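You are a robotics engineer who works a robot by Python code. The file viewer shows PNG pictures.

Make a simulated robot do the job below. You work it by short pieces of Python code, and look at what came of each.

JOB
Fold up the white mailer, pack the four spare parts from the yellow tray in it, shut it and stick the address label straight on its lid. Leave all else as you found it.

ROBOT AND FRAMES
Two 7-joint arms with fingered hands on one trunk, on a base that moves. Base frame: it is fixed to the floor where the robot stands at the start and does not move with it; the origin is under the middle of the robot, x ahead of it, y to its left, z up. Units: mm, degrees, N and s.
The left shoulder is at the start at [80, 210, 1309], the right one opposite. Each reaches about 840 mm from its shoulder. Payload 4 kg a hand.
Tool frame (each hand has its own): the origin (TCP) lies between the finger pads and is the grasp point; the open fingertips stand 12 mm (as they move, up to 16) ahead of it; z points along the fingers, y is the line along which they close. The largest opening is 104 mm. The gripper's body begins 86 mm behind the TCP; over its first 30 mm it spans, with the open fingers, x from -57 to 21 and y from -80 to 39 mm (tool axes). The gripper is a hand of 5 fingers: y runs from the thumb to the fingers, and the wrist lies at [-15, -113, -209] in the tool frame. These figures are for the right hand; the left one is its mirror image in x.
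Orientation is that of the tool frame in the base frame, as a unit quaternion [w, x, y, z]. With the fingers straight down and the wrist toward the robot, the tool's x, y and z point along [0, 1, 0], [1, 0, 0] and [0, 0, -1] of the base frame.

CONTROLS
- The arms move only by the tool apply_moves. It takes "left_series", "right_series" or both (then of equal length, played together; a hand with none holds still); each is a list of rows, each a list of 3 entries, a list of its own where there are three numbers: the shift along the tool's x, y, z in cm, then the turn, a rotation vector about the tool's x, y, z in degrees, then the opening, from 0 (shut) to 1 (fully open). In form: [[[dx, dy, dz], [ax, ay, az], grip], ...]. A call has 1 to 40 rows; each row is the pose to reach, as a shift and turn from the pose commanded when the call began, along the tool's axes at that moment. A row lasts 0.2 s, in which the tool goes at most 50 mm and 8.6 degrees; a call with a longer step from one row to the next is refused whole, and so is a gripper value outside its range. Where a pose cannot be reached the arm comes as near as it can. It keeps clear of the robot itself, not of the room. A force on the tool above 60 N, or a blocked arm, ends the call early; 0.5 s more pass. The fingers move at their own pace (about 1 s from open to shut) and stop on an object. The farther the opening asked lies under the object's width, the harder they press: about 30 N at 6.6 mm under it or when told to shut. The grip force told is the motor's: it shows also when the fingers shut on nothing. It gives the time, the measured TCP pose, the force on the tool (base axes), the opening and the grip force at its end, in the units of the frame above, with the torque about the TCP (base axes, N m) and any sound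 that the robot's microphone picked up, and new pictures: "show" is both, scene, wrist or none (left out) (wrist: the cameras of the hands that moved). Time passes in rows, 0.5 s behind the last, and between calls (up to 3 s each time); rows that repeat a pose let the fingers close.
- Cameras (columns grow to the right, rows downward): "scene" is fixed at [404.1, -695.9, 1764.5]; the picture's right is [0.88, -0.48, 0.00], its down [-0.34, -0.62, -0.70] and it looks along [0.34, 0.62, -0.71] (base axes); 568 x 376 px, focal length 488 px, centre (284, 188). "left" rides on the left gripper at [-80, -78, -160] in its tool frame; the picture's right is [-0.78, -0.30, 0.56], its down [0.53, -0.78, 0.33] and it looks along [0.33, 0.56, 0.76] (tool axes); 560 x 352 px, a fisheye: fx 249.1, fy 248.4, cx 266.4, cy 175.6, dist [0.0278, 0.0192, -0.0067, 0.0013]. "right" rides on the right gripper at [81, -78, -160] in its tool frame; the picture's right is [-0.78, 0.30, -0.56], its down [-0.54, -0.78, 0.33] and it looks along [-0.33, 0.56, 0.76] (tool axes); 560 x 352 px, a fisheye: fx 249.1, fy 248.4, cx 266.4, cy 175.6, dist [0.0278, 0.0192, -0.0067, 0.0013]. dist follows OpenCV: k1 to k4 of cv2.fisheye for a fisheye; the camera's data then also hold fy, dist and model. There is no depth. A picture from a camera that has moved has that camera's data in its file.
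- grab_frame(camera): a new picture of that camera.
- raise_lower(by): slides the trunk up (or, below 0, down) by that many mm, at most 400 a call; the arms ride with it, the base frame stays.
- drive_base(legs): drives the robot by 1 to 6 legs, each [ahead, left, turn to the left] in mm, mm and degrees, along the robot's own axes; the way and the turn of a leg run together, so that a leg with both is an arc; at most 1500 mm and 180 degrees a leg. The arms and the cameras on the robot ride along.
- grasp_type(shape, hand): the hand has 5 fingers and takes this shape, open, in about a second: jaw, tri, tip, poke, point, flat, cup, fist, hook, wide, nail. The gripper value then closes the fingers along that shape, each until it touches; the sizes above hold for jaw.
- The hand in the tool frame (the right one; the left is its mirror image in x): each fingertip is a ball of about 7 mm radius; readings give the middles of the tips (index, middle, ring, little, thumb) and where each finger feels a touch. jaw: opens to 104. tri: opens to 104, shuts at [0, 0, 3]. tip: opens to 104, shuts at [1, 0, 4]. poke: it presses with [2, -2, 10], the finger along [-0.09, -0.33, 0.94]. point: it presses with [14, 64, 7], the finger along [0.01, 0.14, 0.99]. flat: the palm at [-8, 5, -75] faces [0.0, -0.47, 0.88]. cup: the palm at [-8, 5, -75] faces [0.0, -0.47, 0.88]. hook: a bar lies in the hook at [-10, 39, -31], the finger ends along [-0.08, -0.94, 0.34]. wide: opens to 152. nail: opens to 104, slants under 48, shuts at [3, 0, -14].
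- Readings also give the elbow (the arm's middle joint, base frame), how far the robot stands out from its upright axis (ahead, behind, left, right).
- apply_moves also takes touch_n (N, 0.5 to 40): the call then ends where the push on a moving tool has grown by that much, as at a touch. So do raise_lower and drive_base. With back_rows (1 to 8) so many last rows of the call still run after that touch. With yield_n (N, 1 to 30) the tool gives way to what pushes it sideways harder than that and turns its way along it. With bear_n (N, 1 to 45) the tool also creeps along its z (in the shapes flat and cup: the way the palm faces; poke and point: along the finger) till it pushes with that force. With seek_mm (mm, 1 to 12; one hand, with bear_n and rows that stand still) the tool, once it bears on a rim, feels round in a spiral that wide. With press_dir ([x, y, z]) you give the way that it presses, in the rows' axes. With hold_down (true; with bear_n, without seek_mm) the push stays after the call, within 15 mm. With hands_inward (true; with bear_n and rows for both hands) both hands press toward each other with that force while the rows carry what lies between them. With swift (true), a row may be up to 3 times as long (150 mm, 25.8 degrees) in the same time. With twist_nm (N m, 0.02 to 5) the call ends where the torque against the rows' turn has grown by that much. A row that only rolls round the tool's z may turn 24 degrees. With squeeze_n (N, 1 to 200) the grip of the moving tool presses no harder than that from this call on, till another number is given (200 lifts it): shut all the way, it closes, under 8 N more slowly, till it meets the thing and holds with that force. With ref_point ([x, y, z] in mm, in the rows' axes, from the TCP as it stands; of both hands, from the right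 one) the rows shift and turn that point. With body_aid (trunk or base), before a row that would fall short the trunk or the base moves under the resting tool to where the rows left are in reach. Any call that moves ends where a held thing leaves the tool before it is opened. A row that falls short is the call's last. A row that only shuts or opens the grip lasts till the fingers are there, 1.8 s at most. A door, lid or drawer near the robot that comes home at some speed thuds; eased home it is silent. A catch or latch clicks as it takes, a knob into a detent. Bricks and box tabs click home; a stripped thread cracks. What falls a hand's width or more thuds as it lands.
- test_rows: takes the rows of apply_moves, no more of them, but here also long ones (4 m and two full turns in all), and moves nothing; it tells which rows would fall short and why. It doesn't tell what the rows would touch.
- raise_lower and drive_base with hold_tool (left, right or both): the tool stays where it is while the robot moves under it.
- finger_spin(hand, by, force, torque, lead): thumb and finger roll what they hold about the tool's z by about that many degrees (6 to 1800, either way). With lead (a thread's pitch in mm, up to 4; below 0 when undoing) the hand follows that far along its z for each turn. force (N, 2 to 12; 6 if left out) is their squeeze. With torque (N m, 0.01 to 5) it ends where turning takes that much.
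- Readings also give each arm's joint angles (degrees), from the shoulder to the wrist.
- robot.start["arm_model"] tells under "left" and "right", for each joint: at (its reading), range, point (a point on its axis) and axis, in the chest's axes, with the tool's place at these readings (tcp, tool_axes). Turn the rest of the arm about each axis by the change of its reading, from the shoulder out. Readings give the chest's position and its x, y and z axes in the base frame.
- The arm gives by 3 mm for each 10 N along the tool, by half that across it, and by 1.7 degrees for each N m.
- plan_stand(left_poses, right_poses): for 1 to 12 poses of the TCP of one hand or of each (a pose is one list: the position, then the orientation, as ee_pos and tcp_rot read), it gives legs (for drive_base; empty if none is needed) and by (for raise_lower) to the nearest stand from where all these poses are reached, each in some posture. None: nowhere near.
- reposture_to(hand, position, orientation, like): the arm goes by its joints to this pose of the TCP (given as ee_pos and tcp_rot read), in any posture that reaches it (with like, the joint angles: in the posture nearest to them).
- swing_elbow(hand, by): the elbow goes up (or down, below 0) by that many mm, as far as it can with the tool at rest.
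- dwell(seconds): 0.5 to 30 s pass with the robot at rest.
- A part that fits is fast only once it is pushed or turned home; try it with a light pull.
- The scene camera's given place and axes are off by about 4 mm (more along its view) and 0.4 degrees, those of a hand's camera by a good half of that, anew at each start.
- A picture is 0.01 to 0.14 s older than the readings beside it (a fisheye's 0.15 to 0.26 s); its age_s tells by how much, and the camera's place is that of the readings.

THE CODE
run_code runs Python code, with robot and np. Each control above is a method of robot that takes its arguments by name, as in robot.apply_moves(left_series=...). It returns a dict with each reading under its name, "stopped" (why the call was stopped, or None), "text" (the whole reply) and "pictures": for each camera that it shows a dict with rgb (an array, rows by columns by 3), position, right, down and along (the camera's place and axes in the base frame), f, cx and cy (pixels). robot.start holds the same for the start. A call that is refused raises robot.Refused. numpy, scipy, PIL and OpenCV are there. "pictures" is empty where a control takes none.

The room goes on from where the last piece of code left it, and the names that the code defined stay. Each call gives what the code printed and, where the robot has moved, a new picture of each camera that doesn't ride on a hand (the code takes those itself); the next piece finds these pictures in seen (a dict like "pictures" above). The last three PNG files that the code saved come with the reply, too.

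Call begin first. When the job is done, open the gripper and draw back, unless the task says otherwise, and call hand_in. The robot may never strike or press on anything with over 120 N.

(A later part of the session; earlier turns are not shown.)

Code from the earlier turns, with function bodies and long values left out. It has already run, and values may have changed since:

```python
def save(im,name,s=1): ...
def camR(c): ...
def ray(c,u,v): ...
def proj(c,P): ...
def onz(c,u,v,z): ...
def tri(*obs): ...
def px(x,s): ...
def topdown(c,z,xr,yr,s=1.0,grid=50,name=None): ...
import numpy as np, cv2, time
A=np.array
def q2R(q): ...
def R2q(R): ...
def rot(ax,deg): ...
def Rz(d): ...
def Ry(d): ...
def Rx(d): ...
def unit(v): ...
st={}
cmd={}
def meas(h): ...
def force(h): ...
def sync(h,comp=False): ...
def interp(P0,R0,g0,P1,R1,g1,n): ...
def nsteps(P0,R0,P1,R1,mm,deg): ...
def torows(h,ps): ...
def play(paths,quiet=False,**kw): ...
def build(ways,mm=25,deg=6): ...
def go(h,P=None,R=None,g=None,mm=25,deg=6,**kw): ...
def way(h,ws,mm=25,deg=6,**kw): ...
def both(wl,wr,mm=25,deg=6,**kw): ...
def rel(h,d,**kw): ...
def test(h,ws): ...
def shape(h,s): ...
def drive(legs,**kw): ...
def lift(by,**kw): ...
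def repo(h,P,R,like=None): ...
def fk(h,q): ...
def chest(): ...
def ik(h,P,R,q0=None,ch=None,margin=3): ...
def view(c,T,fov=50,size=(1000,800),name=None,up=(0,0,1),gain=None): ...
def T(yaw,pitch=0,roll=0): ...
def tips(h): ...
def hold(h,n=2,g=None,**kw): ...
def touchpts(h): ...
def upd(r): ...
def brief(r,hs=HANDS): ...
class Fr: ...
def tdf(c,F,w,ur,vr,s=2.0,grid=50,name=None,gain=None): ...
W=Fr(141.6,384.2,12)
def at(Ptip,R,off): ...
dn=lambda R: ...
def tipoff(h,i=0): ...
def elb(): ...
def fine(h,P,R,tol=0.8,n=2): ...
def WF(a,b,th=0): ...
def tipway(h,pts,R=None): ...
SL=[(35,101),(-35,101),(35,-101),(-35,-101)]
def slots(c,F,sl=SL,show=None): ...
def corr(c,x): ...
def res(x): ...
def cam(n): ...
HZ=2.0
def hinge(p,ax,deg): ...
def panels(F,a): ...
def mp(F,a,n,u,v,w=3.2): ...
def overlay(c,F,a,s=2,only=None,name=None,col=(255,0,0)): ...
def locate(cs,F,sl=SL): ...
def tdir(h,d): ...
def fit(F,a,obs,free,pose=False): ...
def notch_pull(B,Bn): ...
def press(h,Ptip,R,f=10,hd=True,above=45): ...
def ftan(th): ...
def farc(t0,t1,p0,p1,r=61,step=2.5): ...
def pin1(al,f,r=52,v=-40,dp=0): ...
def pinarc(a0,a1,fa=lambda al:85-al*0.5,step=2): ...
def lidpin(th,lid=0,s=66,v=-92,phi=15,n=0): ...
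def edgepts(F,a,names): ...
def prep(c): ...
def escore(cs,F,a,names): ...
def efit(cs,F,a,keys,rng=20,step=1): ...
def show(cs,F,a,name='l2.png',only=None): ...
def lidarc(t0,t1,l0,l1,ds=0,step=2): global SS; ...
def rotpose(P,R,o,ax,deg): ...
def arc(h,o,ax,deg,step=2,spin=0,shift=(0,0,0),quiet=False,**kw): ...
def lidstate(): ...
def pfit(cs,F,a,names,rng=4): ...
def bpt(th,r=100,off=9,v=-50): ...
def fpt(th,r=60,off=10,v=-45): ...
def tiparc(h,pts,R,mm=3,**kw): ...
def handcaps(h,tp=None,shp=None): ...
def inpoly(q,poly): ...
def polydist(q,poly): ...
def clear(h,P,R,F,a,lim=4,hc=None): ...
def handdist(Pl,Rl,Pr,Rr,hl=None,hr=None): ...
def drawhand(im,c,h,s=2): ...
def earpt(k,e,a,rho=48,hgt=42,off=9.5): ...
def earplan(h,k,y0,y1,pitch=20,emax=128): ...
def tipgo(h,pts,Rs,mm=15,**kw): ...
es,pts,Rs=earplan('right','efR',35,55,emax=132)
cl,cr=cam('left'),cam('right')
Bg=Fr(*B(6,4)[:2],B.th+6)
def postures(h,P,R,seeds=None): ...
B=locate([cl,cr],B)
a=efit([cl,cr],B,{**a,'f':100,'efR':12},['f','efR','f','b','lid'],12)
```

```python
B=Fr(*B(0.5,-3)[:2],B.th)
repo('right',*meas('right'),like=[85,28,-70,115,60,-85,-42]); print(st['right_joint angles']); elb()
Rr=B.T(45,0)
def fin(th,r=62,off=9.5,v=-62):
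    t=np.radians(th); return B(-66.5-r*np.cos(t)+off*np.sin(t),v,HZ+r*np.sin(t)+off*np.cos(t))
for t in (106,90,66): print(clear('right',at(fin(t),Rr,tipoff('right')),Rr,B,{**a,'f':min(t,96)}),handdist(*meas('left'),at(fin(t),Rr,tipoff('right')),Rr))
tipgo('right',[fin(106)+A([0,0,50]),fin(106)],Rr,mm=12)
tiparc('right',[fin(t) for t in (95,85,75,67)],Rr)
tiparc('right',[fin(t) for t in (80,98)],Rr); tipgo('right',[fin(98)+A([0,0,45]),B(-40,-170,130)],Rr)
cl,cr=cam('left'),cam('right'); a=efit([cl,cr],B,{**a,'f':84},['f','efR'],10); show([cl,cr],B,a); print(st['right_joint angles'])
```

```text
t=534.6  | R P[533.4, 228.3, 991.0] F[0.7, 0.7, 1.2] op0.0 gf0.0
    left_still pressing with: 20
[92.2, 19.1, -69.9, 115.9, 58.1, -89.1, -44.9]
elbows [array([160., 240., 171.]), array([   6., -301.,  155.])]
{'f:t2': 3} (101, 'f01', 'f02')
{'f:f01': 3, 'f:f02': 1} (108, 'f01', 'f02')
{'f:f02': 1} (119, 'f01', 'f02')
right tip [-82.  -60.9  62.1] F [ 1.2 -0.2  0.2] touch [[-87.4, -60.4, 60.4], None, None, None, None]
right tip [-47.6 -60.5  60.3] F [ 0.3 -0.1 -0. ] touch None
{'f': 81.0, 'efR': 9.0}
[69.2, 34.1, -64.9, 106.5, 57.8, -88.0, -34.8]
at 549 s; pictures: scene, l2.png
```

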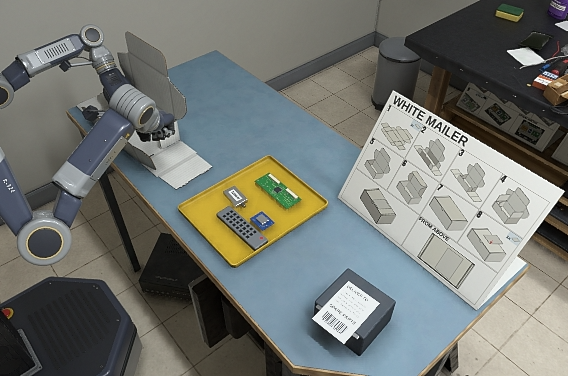

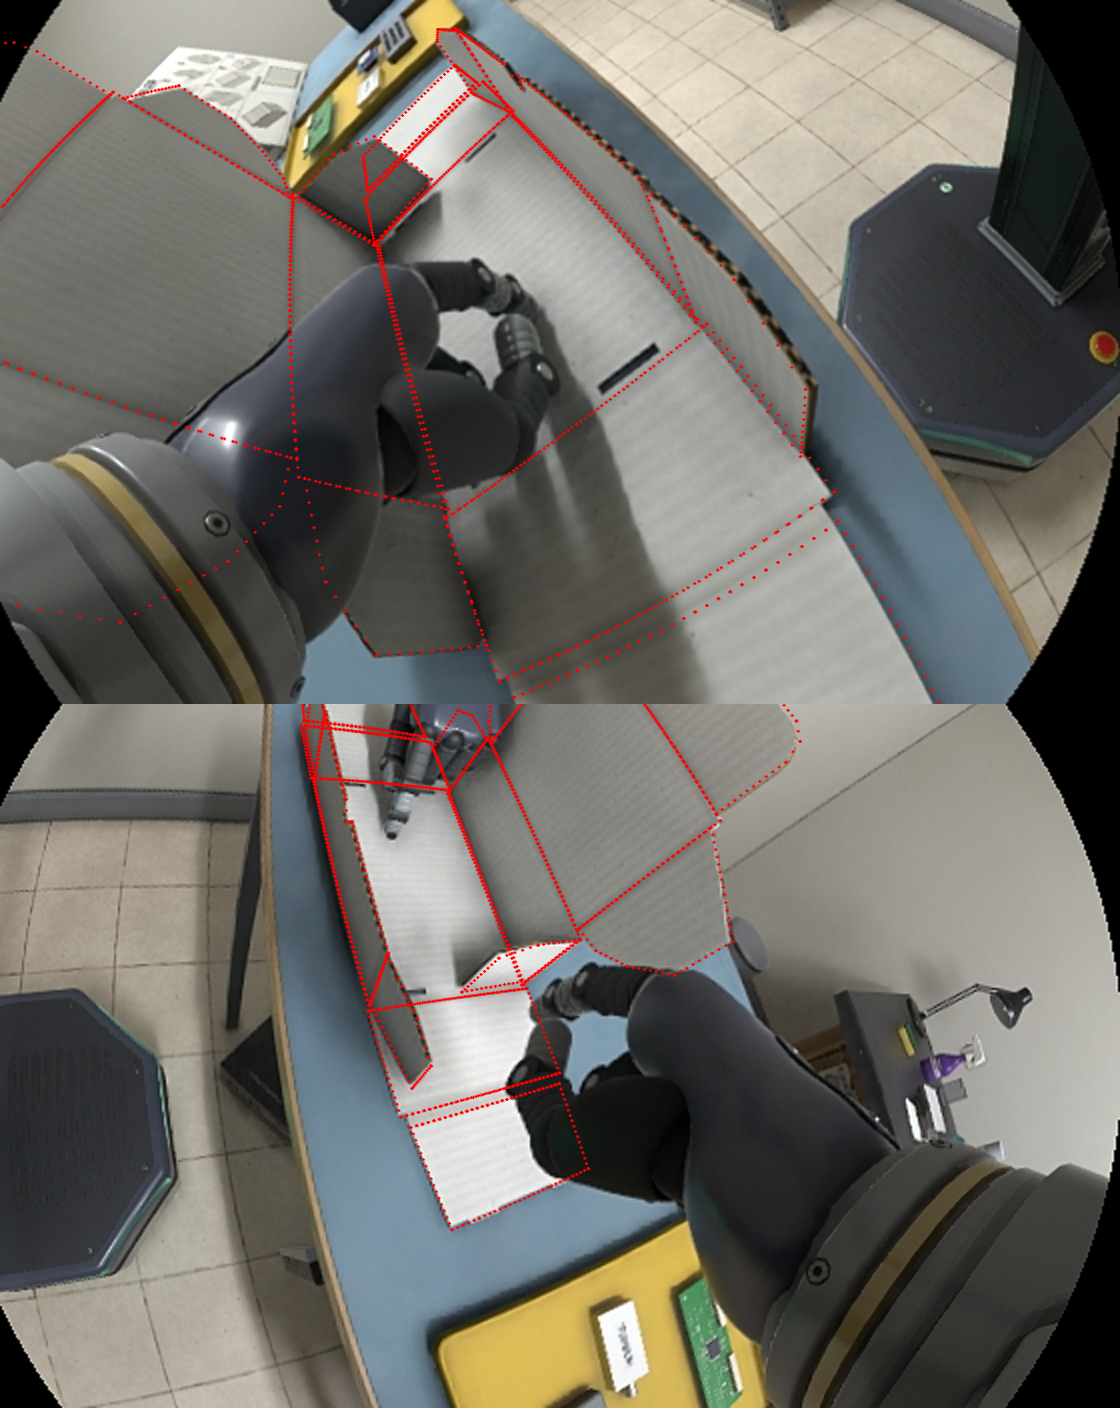

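```python
def earplan(h,k,y0,y1,pitch=20,emax=128,e0=-12,hgt=22,rho=49):
    es=list(np.linspace(e0,emax,15)); Rs=[B.T(y0+(y1-y0)*np.clip(e/emax,0,1),pitch) for e in es]; return es,[earpt(k,e,a,rho,hgt) for e in es],Rs
es,pts,Rs=earplan('right','efR',35,55,emax=131,e0=-5,pitch=15)
hc=handcaps('right'); off=tipoff('right')
for e,p_,R in list(zip(es,pts,Rs))[::2]: print(round(e),B.inv(p_).round(),clear('right',at(p_,R,off),R,B,{**a,'efR':max(e,9)},hc=hc))
tipgo('right',[B(-100,-165,110),B(-95,-155,30)],[Rs[0],Rs[0]])
fine('right',at(pts[0]+B.d(-6,0),Rs[0],tipoff('right')),Rs[0])
r=tiparc('right',pts[:5],Rs[:5],mm=4,touch_n=4)
if not r['stopped']: r=tiparc('right',pts[5:10],Rs[5:10],mm=4,touch_n=4)
if not r['stopped']: r=tiparc('right',pts[10:],Rs[10:],mm=4,touch_n=4)
cl,cr=cam('left'),cam('right'); a=efit([cl,cr],B,{**a,'efR':125},['efR'],20); show([cl,cr],B,a)
```

```text
-5 [ -84. -152.   22.] {}
14 [ -67. -154.   24.] {'efR:f01': 2, 'efR:f02': 0}
34 [ -51. -151.   27.] {'efR:f01': 3, 'efR:f02': 0}
53 [ -37. -142.   29.] {'efR:f01': 4, 'efR:f02': 0}
73 [ -27. -129.   31.] {'efR:f02': 0}
92 [ -21. -113.   31.] {'efR:f02': 0}
112 [-21. -96.  31.] {'efR:f02': 0}
131 [-27. -80.  31.] {'efR:f01': 4, 'efR:f02': 0}
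right tip [ -54.4 -152.8   24.1] F [-0.8 -0.4 -0.1] touch [[-45.9, -151.3, 21.4], None, None, None, None]
right tip [ -20.4 -121.6   31. ] F [-0.6 -0.6  0.1] touch [[-19.8, -114.4, 27.5], None, None, None, None]
right tip [-27.3 -83.9  29.5] F [ 0.5 -0.9  0.2] touch [[-28.8, -75.6, 26.9], None, None, None, None]
{'efR': 122.0}
at 564 s; pictures: scene, l2.png
```

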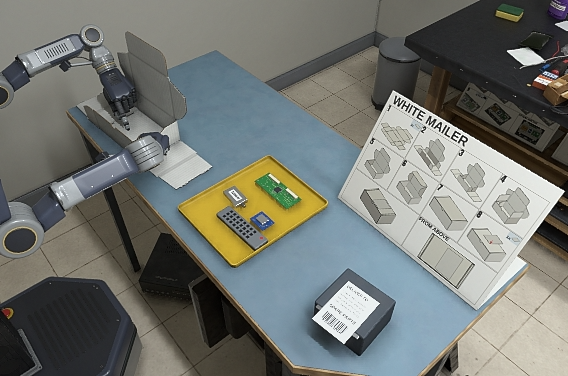

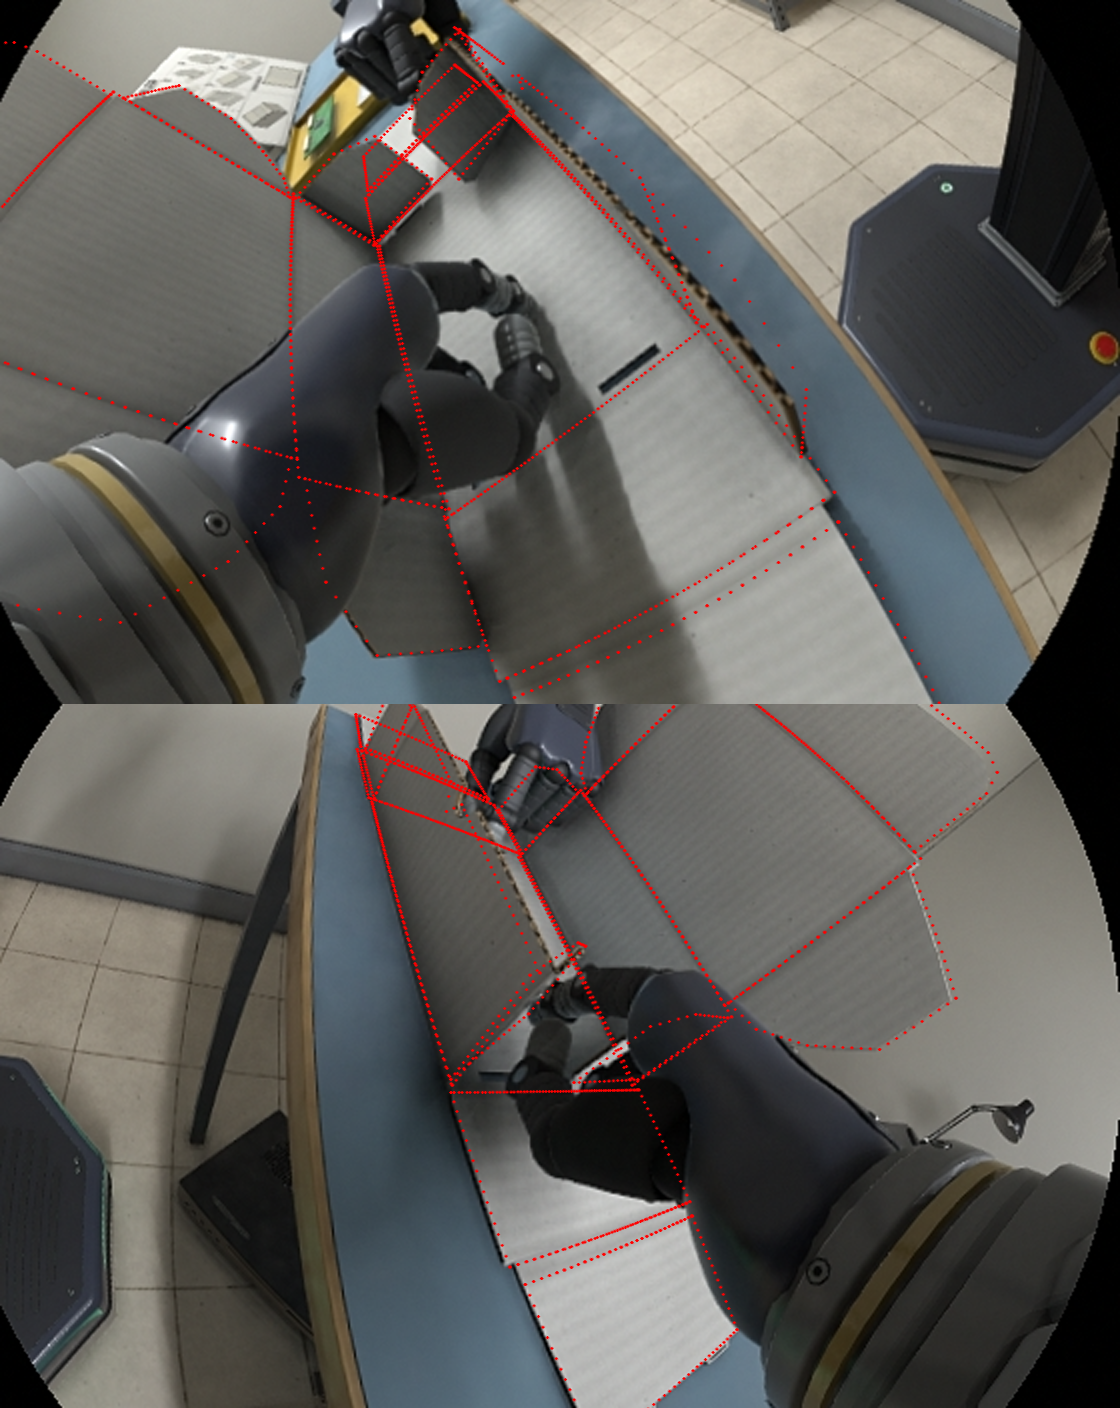

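```python
tiparc('right',[earpt('efR',138,a,49,22)],Rs[-1],touch_n=4)
tiparc('right',pts[13:6:-1],Rs[13:6:-1],mm=5)
tipgo('right',[B(-35,-165,60),B(-30,-170,120)],B.T(60,10))
cl,cr=cam('left'),cam('right'); a=efit([cl,cr],B,{**a,'efR':88},['f','efR','ebR'],10); show([cl,cr],B,a,'l1.png')
sync('left',True); way('left',[(cmd['left'][0]+A([0,0,15]),),(cmd['left'][0]+B.d(-5,60,40),),(cmd['left'][0]+B.d(-10,130,100),B.T(-60,10))],mm=10,quiet=True)
Rr=B.T(85,0); print(clear('right',at(B(-5,12,10),Rr,tipoff('right')),Rr,B,a,8))
tipgo('right',[B(-5,12,110)],Rr)
press('right',B(-5,12,3.5),Rr,15,above=45)
cl,cr=cam('left'),cam('right'); B=pfit([cl,cr],B,a,['oL','oR','iL','iR'],4); a=efit([cl,cr],B,a,['f','b','lid','efL','ebL'],8); show([cl,cr],B,a)
```

```text
right tip [-28.7 -73.6  30.4] F [ 0.9 -1.3  0.2] touch [[-32.9, -69.6, 30.7], None, None, None, None]
right tip [ -32.6 -138.1   28.4] F [-0.1 -0.   0.3] touch None
{'f': 86.0, 'efR': 94.0, 'ebR': 90.0}
{'base:f02': -1, 'table:f02': 2}
t=583.5 STOP:stopped in row 7 (right hand): the force on the tool changed by as much as was asked; the commanded pose now l | R P[590.7, 436.6, 858.7] F[-0.7, -1.6, 3.5] op0.0 gf0.0 touch[[563.6, 495.6, 852.8], None, None, None, None]
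t=585.0  | R P[590.7, 438.0, 855.7] F[1.5, -4.1, 14.8] op0.0 gf0.0 touch[[560.1, 501.2, 853.8], None, None, None, None]
    left_mean force: [0.22, 0.19, 0.06]
    right_mean force: [0.81, -3.28, 11.09]
    right_still pressing with: 15
pose shift [-0.8  5.3 -0.6]
{'f': 86.0, 'b': 87.0, 'lid': 0.0, 'efL': -3.0, 'ebL': 3.0}
at 585 s; pictures: scene, l1.png, l2.png
```

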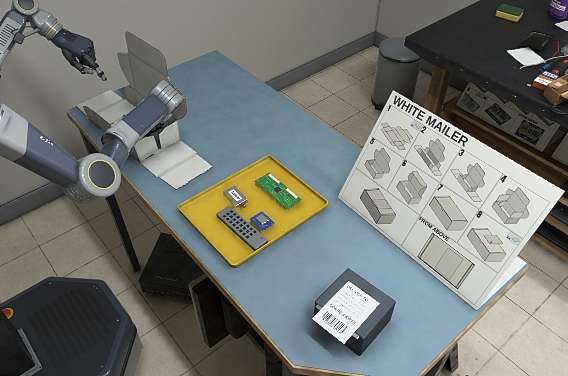

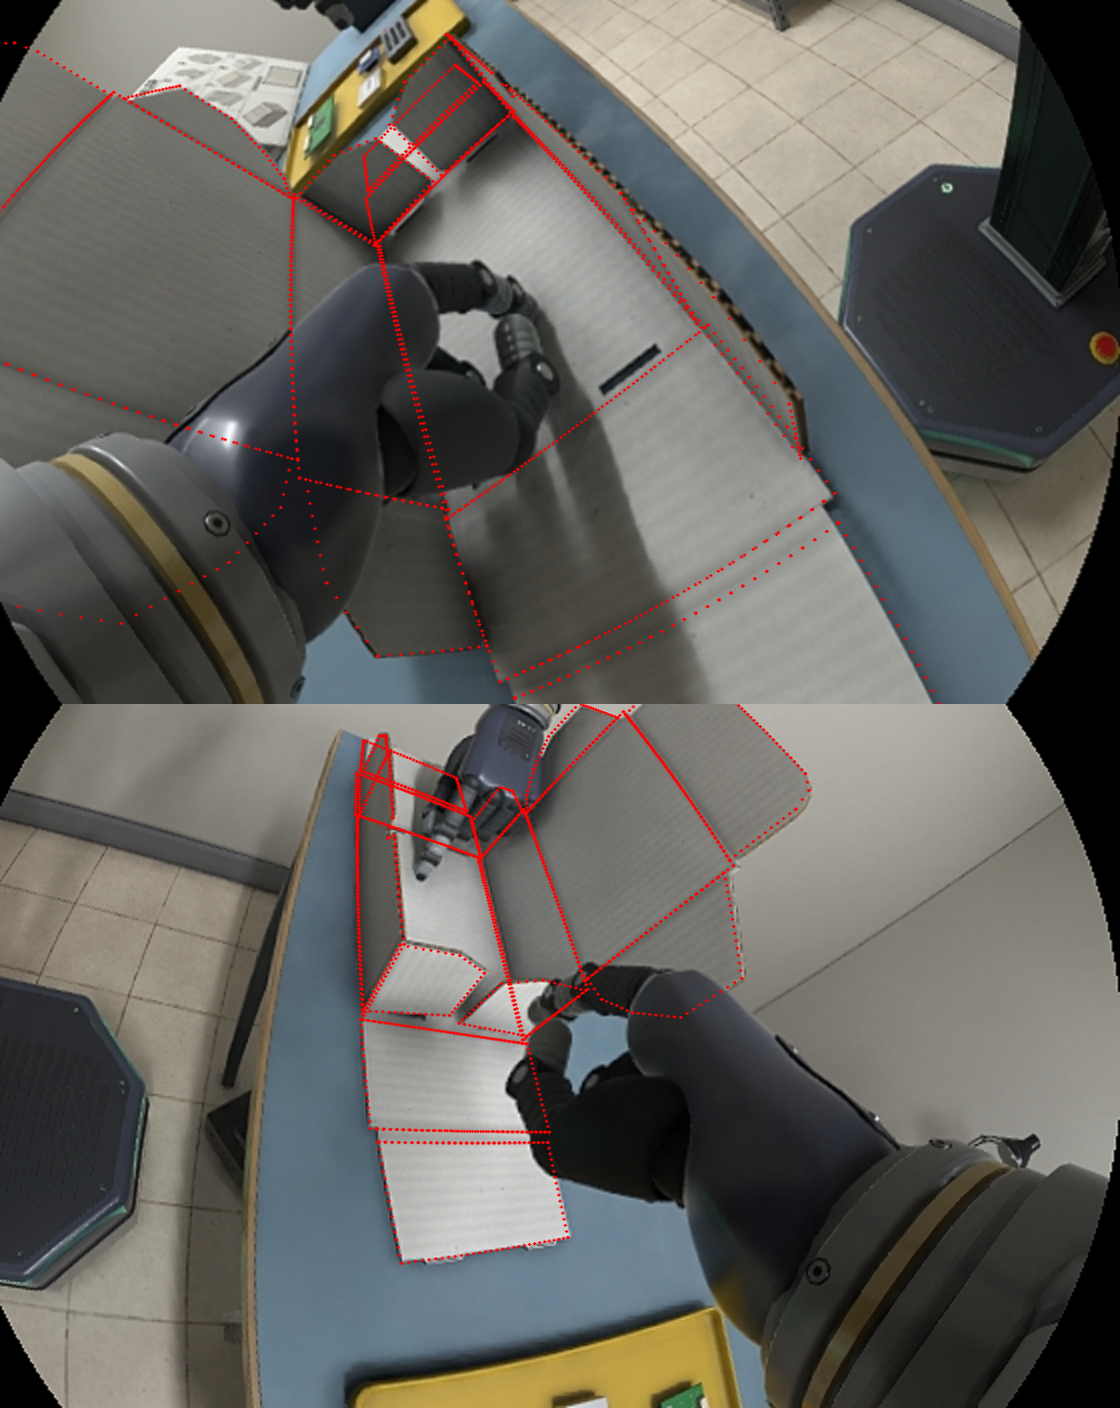

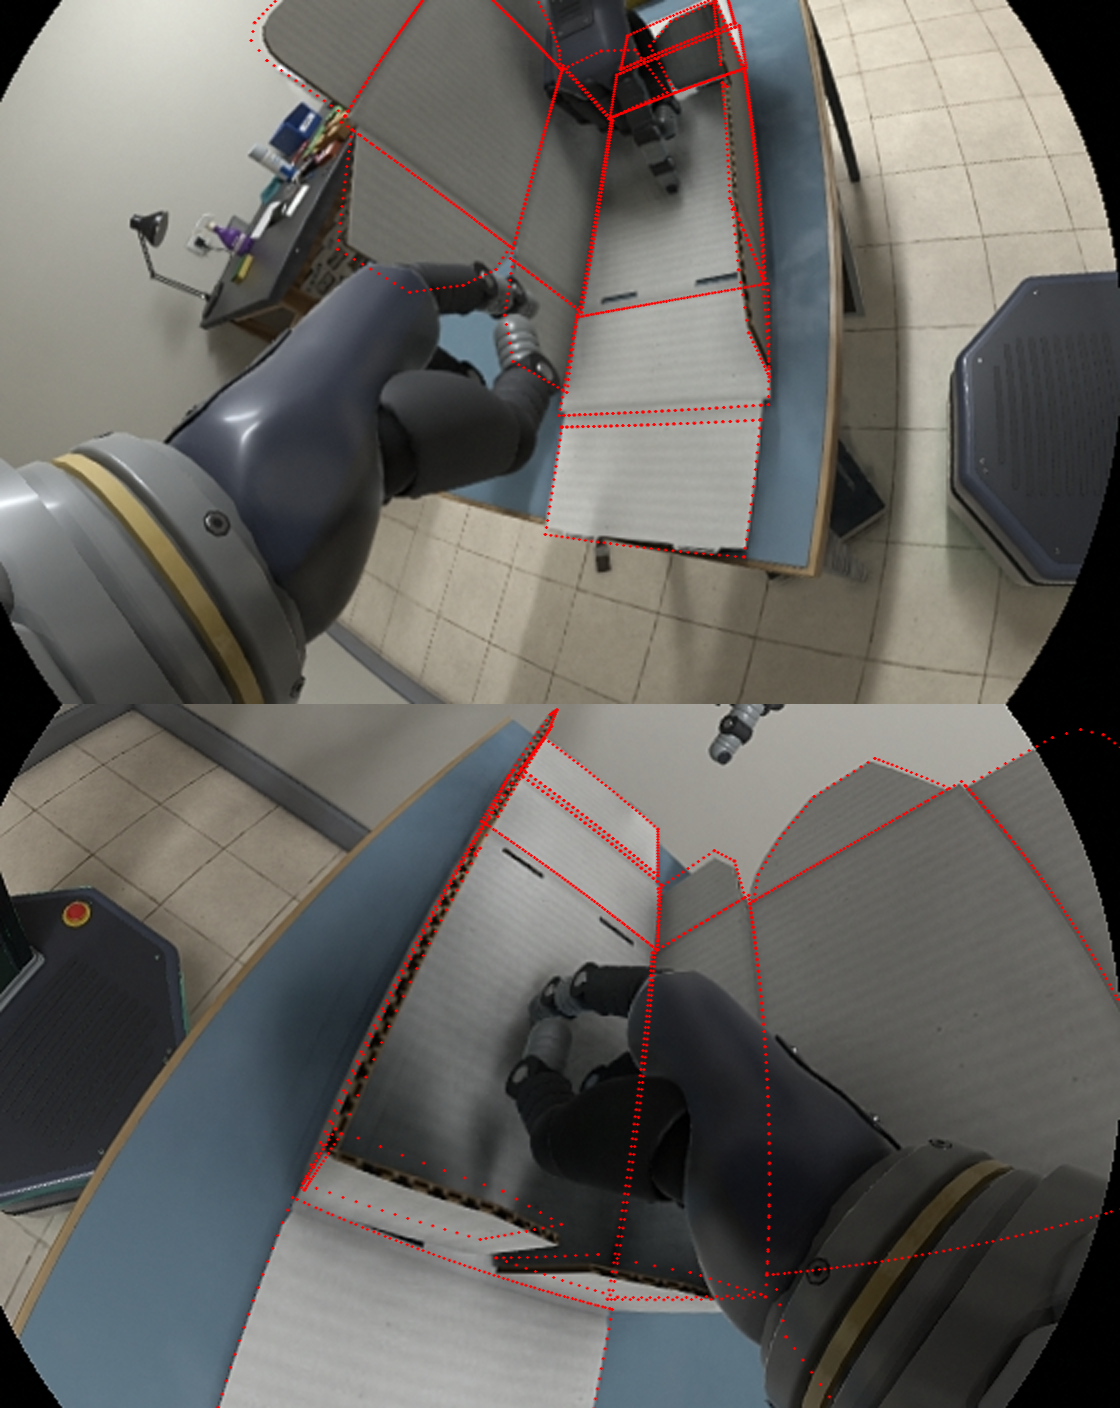

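```python
B=locate([cl,cr],B,[(35,101),(-35,101)]) if False else B
def slotshift(cs,F,sl):
    D=[o[1]-A([u,np.sign(v)*101.9]) for c in cs for (u,v),o in zip(sl,slots(c,F,sl)) if o is not None]; print('slot offsets',A(D).round(1).tolist()); return np.median(D,0) if D else np.zeros(2)
d=slotshift([cl,cr],B,[(35,101),(-35,101)]); B=Fr(*B(*d)[:2],B.th); a.update(efL=0,ebL=0)
es,pts,Rs=earplan('left','ebL',-72,-55,emax=134,e0=-12,pitch=18,hgt=26)
hc=handcaps('left'); off=tipoff('left')
for e,p_,R in list(zip(es,pts,Rs))[::2]: P=at(p_,R,off); print(round(e),B.inv(p_).round(),clear('left',P,R,B,{**a,'ebL':max(e,0)},hc=hc),round(ik('left',P,R)[1],1),handdist(P,R,*meas('right')))
tipgo('left',[B(20,215,100),B(92,205,30)],[Rs[0],Rs[0]])
fine('left',at(B(90,195,27),Rs[0],tipoff('left')),Rs[0])
r=tiparc('left',pts[:5],Rs[:5],mm=4,touch_n=4)
if not r['stopped']: r=tiparc('left',pts[5:10],Rs[5:10],mm=4,touch_n=4)
if not r['stopped']: r=tiparc('left',pts[10:],Rs[10:],mm=4,touch_n=4)
cl,cr=cam('left'),cam('right'); a=efit([cl,cr],B,{**a,'ebL':125},['ebL'],20); show([cl,cr],B,a)
```

```text
slot offsets [[0.3, -2.6], [-1.6, -2.6], [-0.6, -4.9], [-0.9, -4.5]]
-12 [ 88. 150.  27.] {} 0.0 (152, 'f02', 'f02')
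9 [ 70. 154.  28.] {'ebL:f00': 4, 'ebL:f01': -2, 'ebL:f02': -1} 0.0 (147, 'f02', 'f02')
30 [ 52. 152.  29.] {'ebL:f01': 1, 'ebL:f02': 0} 0.0 (138, 'f02', 'f02')
51 [ 36. 143.  30.] {'ebL:f01': 3, 'ebL:f02': 0} 0.0 (125, 'f02', 'f02')
71 [ 25. 129.  30.] {'ebL:f02': 0} 0.0 (109, 'f02', 'f02')
92 [ 19. 112.  31.] {'ebL:f02': 0} 0.0 (91, 'f02', 'f01')
113 [19. 94. 31.] {'ebL:f02': 0} 0.0 (74, 'f02', 'f01')
134 [26. 78. 30.] {'ebL:f02': 0} 0.0 (60, 'f02', 'f01')
left tip [ 53.1 153.3  27.2] F [ 1.3  0.4 -0.5] touch [[47.5, 151.4, 28.2], None, None, None, None]
left tip [ 19.7 121.8  30.5] F [0.1 1.2 0.2] touch [[19.1, 113.0, 27.9], None, None, None, None]
left tip [26.  78.7 28.3] F [-0.8  1.1  0.3] touch [[34.0, 73.8, 25.9], None, None, None, None]
{'ebL': 132.0}
at 603 s; pictures: scene, l2.png
```

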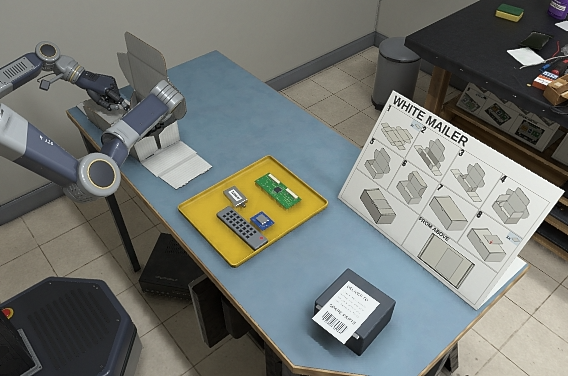

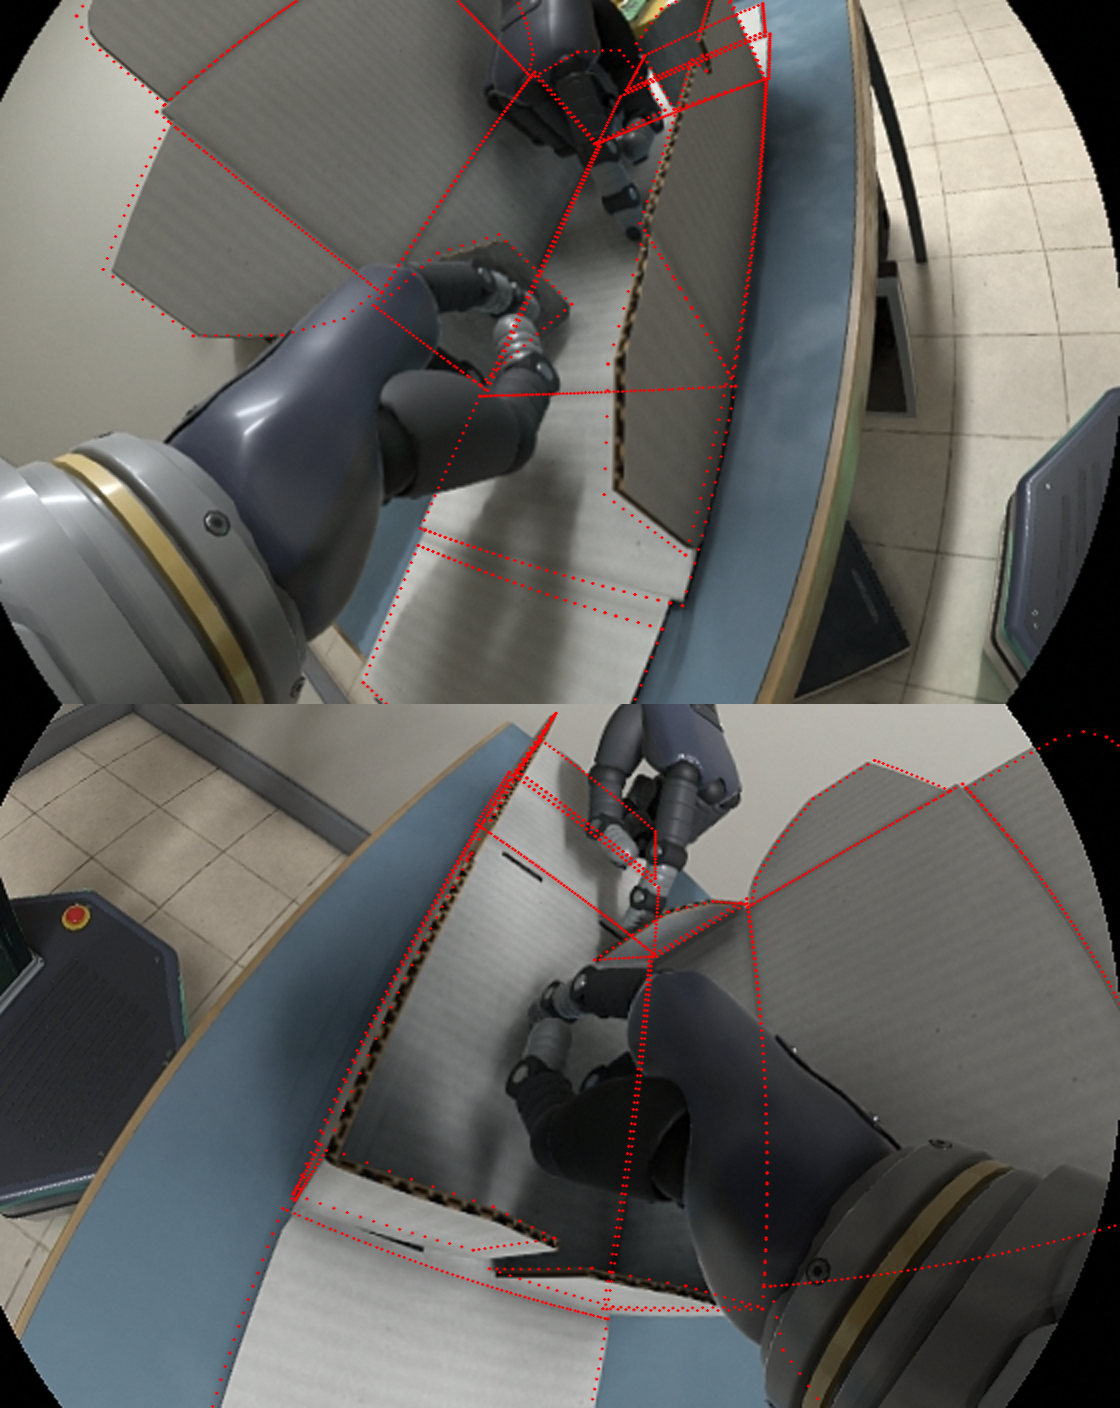

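```python
tiparc('left',pts[13:6:-1],Rs[13:6:-1],mm=5); a['ebL']=90
es,pts,Rs=earplan('left','efL',-35,-55,emax=135,e0=-10,pitch=15,hgt=20)
tipgo('left',[B(10,185,70),B(-20,200,105),B(-100,170,110),B(-97,155,28)],[B.T(-60,15),B.T(-50,15),Rs[0],Rs[0]])
fine('left',at(pts[0]+B.d(-5,0),Rs[0],tipoff('left')),Rs[0])
r=tiparc('left',pts[:5],Rs[:5],mm=4,touch_n=4)
if not r['stopped']: r=tiparc('left',pts[5:10],Rs[5:10],mm=4,touch_n=4)
if not r['stopped']: r=tiparc('left',pts[10:],Rs[10:],mm=4,touch_n=4)
if not r['stopped']:
    tiparc('left',pts[13:6:-1],Rs[13:6:-1],mm=5)
    tipgo('left',[B(-35,165,60),B(-30,180,120)],B.T(-60,10))
cl,cr=cam('left'),cam('right'); a=efit([cl,cr],B,{**a,'efL':90},['f','efL','ebL','b'],10); show([cl,cr],B,a); print(st['left_joint angles'])
```

```text
left tip [ 31.9 139.4  30.2] F [-0.4  0.4 -0. ] touch None
left tip [-49.3 149.   20.6] F [-1.   0.7  0.1] touch [[-41.5, 147.7, 16.5], None, None, None, None]
left tip [-20.5 119.2  24.5] F [-0.1  0.9 -0. ] touch [[-20.0, 111.3, 20.0], None, None, None, None]
left tip [-24.6  76.1  23.3] F [ 0.1  0.9 -0.2] touch [[-27.8, 70.7, 22.2], None, None, None, None]
left tip [-26.5 133.2  21.9] F [-0.2  0.1 -0.2] touch None
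{'f': 89.0, 'efL': 90.0, 'ebL': 95.0, 'b': 87.0}
[23.8, 15.8, 9.6, 101.2, 47.1, -107.9, -69.9]
at 631 s; pictures: scene, l2.png
```

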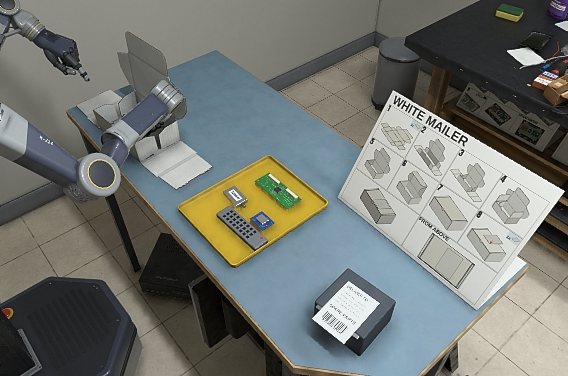

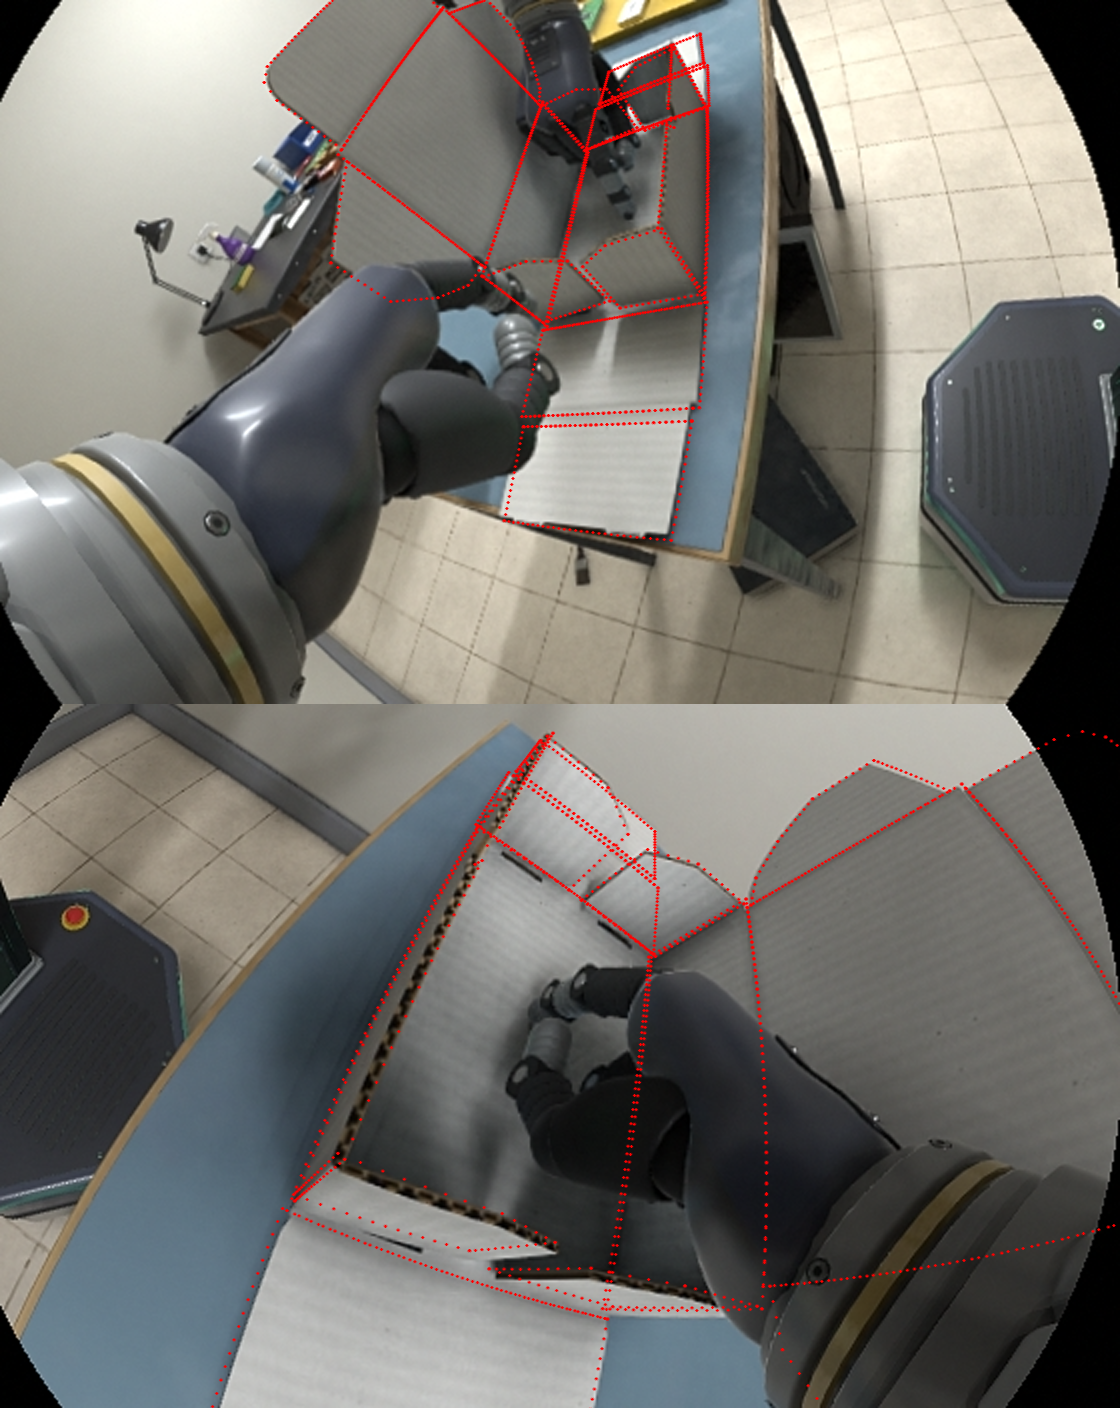

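```python
sync('right',True); way('right',[(cmd['right'][0]+A([0,0,15]),),(cmd['right'][0]+B.d(-10,0,125),),(B(-66,-25,135),B.T(0,2))],mm=12,quiet=True)
shape('right','jaw'); hold('right',2,g=0.35,quiet=True)
cl,cr=cam('left'),cam('right'); d=slotshift([cl,cr],B,SL); a=efit([cl,cr],B,a,['f','b'],5)
fine('right',B(-67.5,-25,100),B.T(0,2))
go('right',B(-67.5,-25,56),mm=6,touch_n=4)
hold('right',3,g=0.0,squeeze_n=15)
def carry(h,F0,F1,up=1.5,mm=8,**kw):
    P,R=cmd[h]; p=F0.inv(P); R1=Rz(F1.th-F0.th)@R
    return way(h,[(P+A([0,0,up]),R),(F1(*p)+A([0,0,up]),R1),(F1(*p),R1)],mm=mm,deg=2,**kw)
Bn=WF(470,62,0); sync('right',True); carry('right',B,Bn)
hold('right',2,g=0.35,quiet=True); sync('right'); rel('right',[0,0,70],mm=10,quiet=True); hold('right',1,squeeze_n=200,quiet=True)
shape('right','point')
tipgo('left',[Bn(-20,200,130)],Bn.T(-60,10))
tipgo('right',[Bn(-5,-5,120)],Bn.T(85,0))
cl,cr=cam('left'),cam('right'); B=pfit([cl,cr],Bn,a,['oL','oR','iL','iR'],6); d=slotshift([cl,cr],B,SL); B=Fr(*B(*d)[:2],B.th); a=efit([cl,cr],B,a,['f','b','lid','efL','ebL','efR','ebR'],6); show([cl,cr],B,a); print(B,W.inv(B.o))
```

```text
right jaw [[5.8, 58.9, 2.8], [-11.8, 55.3, 3.6], [-26.7, 50.1, 2.6], [-43.4, 49.7, -14.9], [0.5, -56.9, 2.8]] None
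slot offsets [[0.2, 0.1], [-3.4, 3.5]]
{'f': 88.0, 'b': 85.0}
t=643.6  | R P[509.7, 446.4, 906.4] F[0.0, -0.3, 0.4] op35.4 gf0.1
t=645.8  | R P[511.6, 446.3, 906.6] F[-0.3, 0.4, -0.6] op0.1 gf15.2 touch[[511.2, 451.6, 902.3], [514.3, 436.1, 903.8], [517.1, 420.2, 905.3], None, [508.9, 445.0, 903.6]]
    left_mean force: [-0.15, -0.11, 0.0]
    right_mean force: [0.01, 0.27, 0.12]
t=648.3  | R P[527.0, 502.5, 909.3] F[-0.8, 0.0, 0.1] op0.1 gf15.4 touch[[526.8, 507.4, 905.1], [527.8, 491.4, 906.2], [528.9, 477.0, 910.6], None, [525.0, 501.4, 906.2]]
right point [[13.4, 65.8, -2.3], [-10.4, -8.4, -54.7], [-25.9, -10.6, -57.0], [-37.6, -10.1, -61.9], [18.1, 34.3, -27.2]] None
pose shift [-5.1 -6.5 -3.5]
slot offsets [[9.3, -6.1]]
{'f': 90.0, 'b': 85.0, 'lid': 5.0, 'efL': 86.0, 'ebL': 92.0, 'efR': 88.0, 'ebR': 91.0}
Fr(594.9,530.6,8.5) [473.8  48.9   0. ]
at 659 s; pictures: scene, l2.png
```

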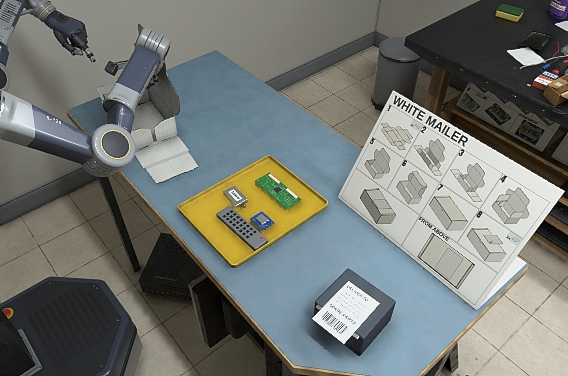

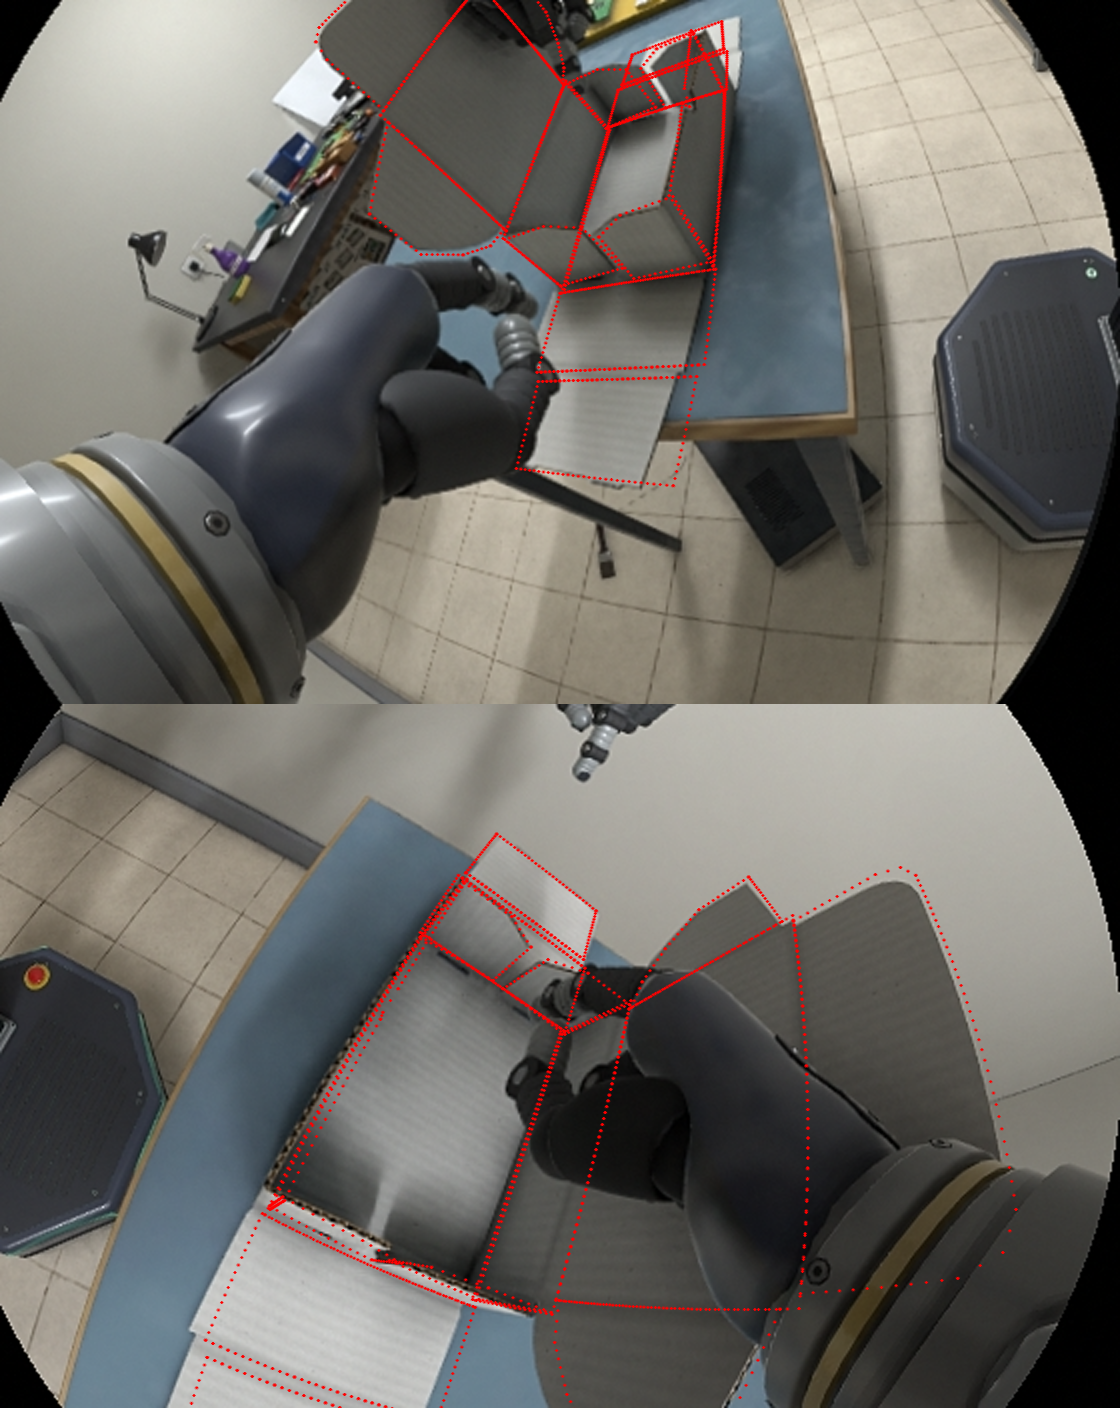

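```python
B,_=fit(B,a,[(cl,'iL',-61,259.5,641,483),(cl,'iR',-61,-259.5,741,17),(cr,'iL',-61,259.5,497,131),(cr,'iL',61,259.5,597,208),(cr,'oR',-68,-182,190,626)],[],pose=True)
B=pfit([cl,cr],B,a,['oL','oR','iL','iR','f','b'],2); d=slotshift([cl,cr],B,SL)
a=efit([cl,cr],B,a,['f','b','lid','efL','ebL','efR','ebR'],6); show([cl,cr],B,a); print(B,W.inv(B.o))
```

```text
{} Fr(593.6,528.9,5.7) res [ 6.8  1.3 -4.2  0.4  4.7  2.6  3.1  4.1 -1.2 -1.5]
pose shift [-2.7 -1.2  0.5]
slot offsets [[0.1, 1.3]]
{'f': 89.0, 'b': 85.0, 'lid': -1.0, 'efL': 83.0, 'ebL': 86.0, 'efR': 93.0, 'ebR': 89.0}
Fr(591.0,527.4,6.2) [469.4  46.6   0. ]
at 659 s; pictures: l2.png
```

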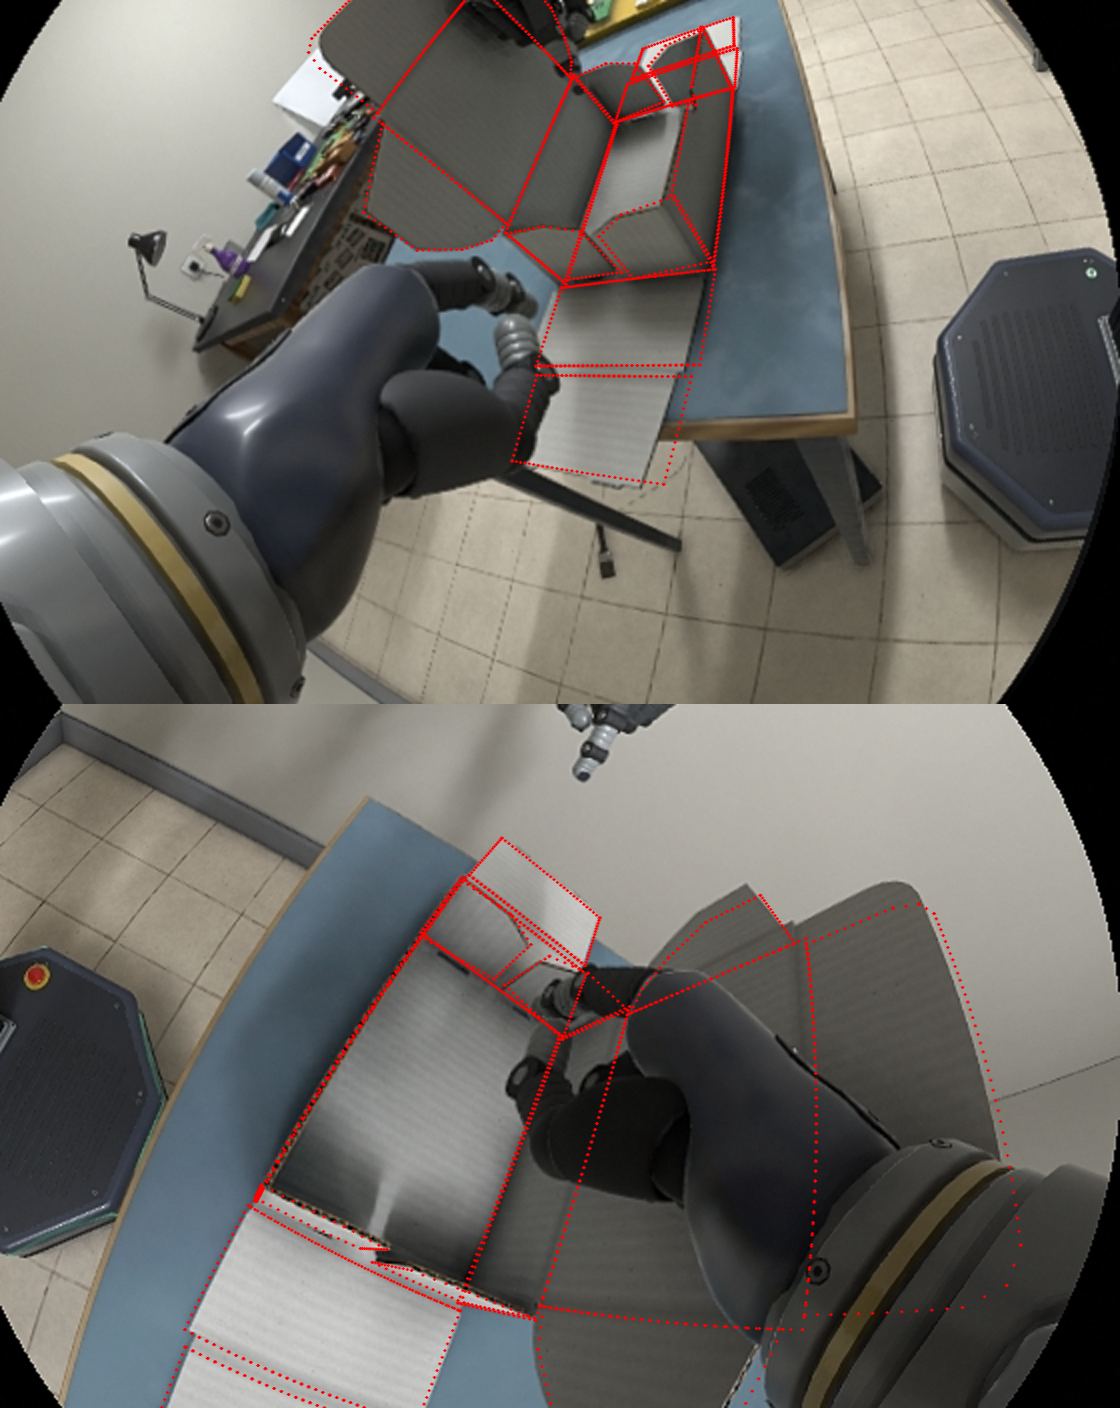

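```python
print(st['left_joint angles']); repo('left',*meas('left'),like=[70,30,-60,100,58,-85,-45]); print(st['left_joint angles'])
tipgo('left',[B(0,230,110)],B.T(-80,15))
press('right',B(-5,-8,3.5),B.T(85,0),18,above=45)
cl,cr=cam('left'),cam('right'); B=pfit([cl,cr],B,a,['oL','oR','iL','iR','f','b'],4); d=slotshift([cl,cr],B,SL)
a=efit([cl,cr],B,a,['f','b','lid','efL','ebL'],6); show([cl,cr],B,a); print(B,W.inv(B.o))
tdf(cl,W,0,(300,650),(0,400),2,name='td.png');
```

```text
[30.2, 34.0, 9.3, 77.6, 45.1, -111.2, -80.4]
t=661.2  | L P[497.7, 793.0, 966.0] F[0.1, 0.1, -0.1] op96.3 gf0.1
[66.2, 42.4, -49.7, 77.1, 77.4, -90.0, -69.5]
t=668.3 STOP:stopped in row 7 (right hand): the force on the tool changed by as much as was asked; the commanded pose now l | R P[601.6, 455.7, 858.7] F[-0.5, -0.3, 0.3] op95.8 gf0.1 touch[[586.3, 518.7, 853.2], None, None, None, None]
t=669.8  | R P[602.1, 455.6, 854.4] F[0.0, -5.7, 16.6] op0.0 gf0.1 touch[[584.7, 523.3, 853.6], None, None, None, None]
    left_mean force: [-0.11, 0.0, -0.1]
    right_mean force: [-0.64, -4.46, 12.73]
    right_still pressing with: 18
pose shift [ 0.5  1.9 -2.7]
slot offsets [[0.9, 2.7]]
{'f': 89.0, 'b': 91.0, 'lid': -5.0, 'efL': 86.0, 'ebL': 92.0}
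Fr(591.4,529.3,3.5) [470.1  48.4   0. ]
at 670 s; pictures: scene, l2.png, td.png
```

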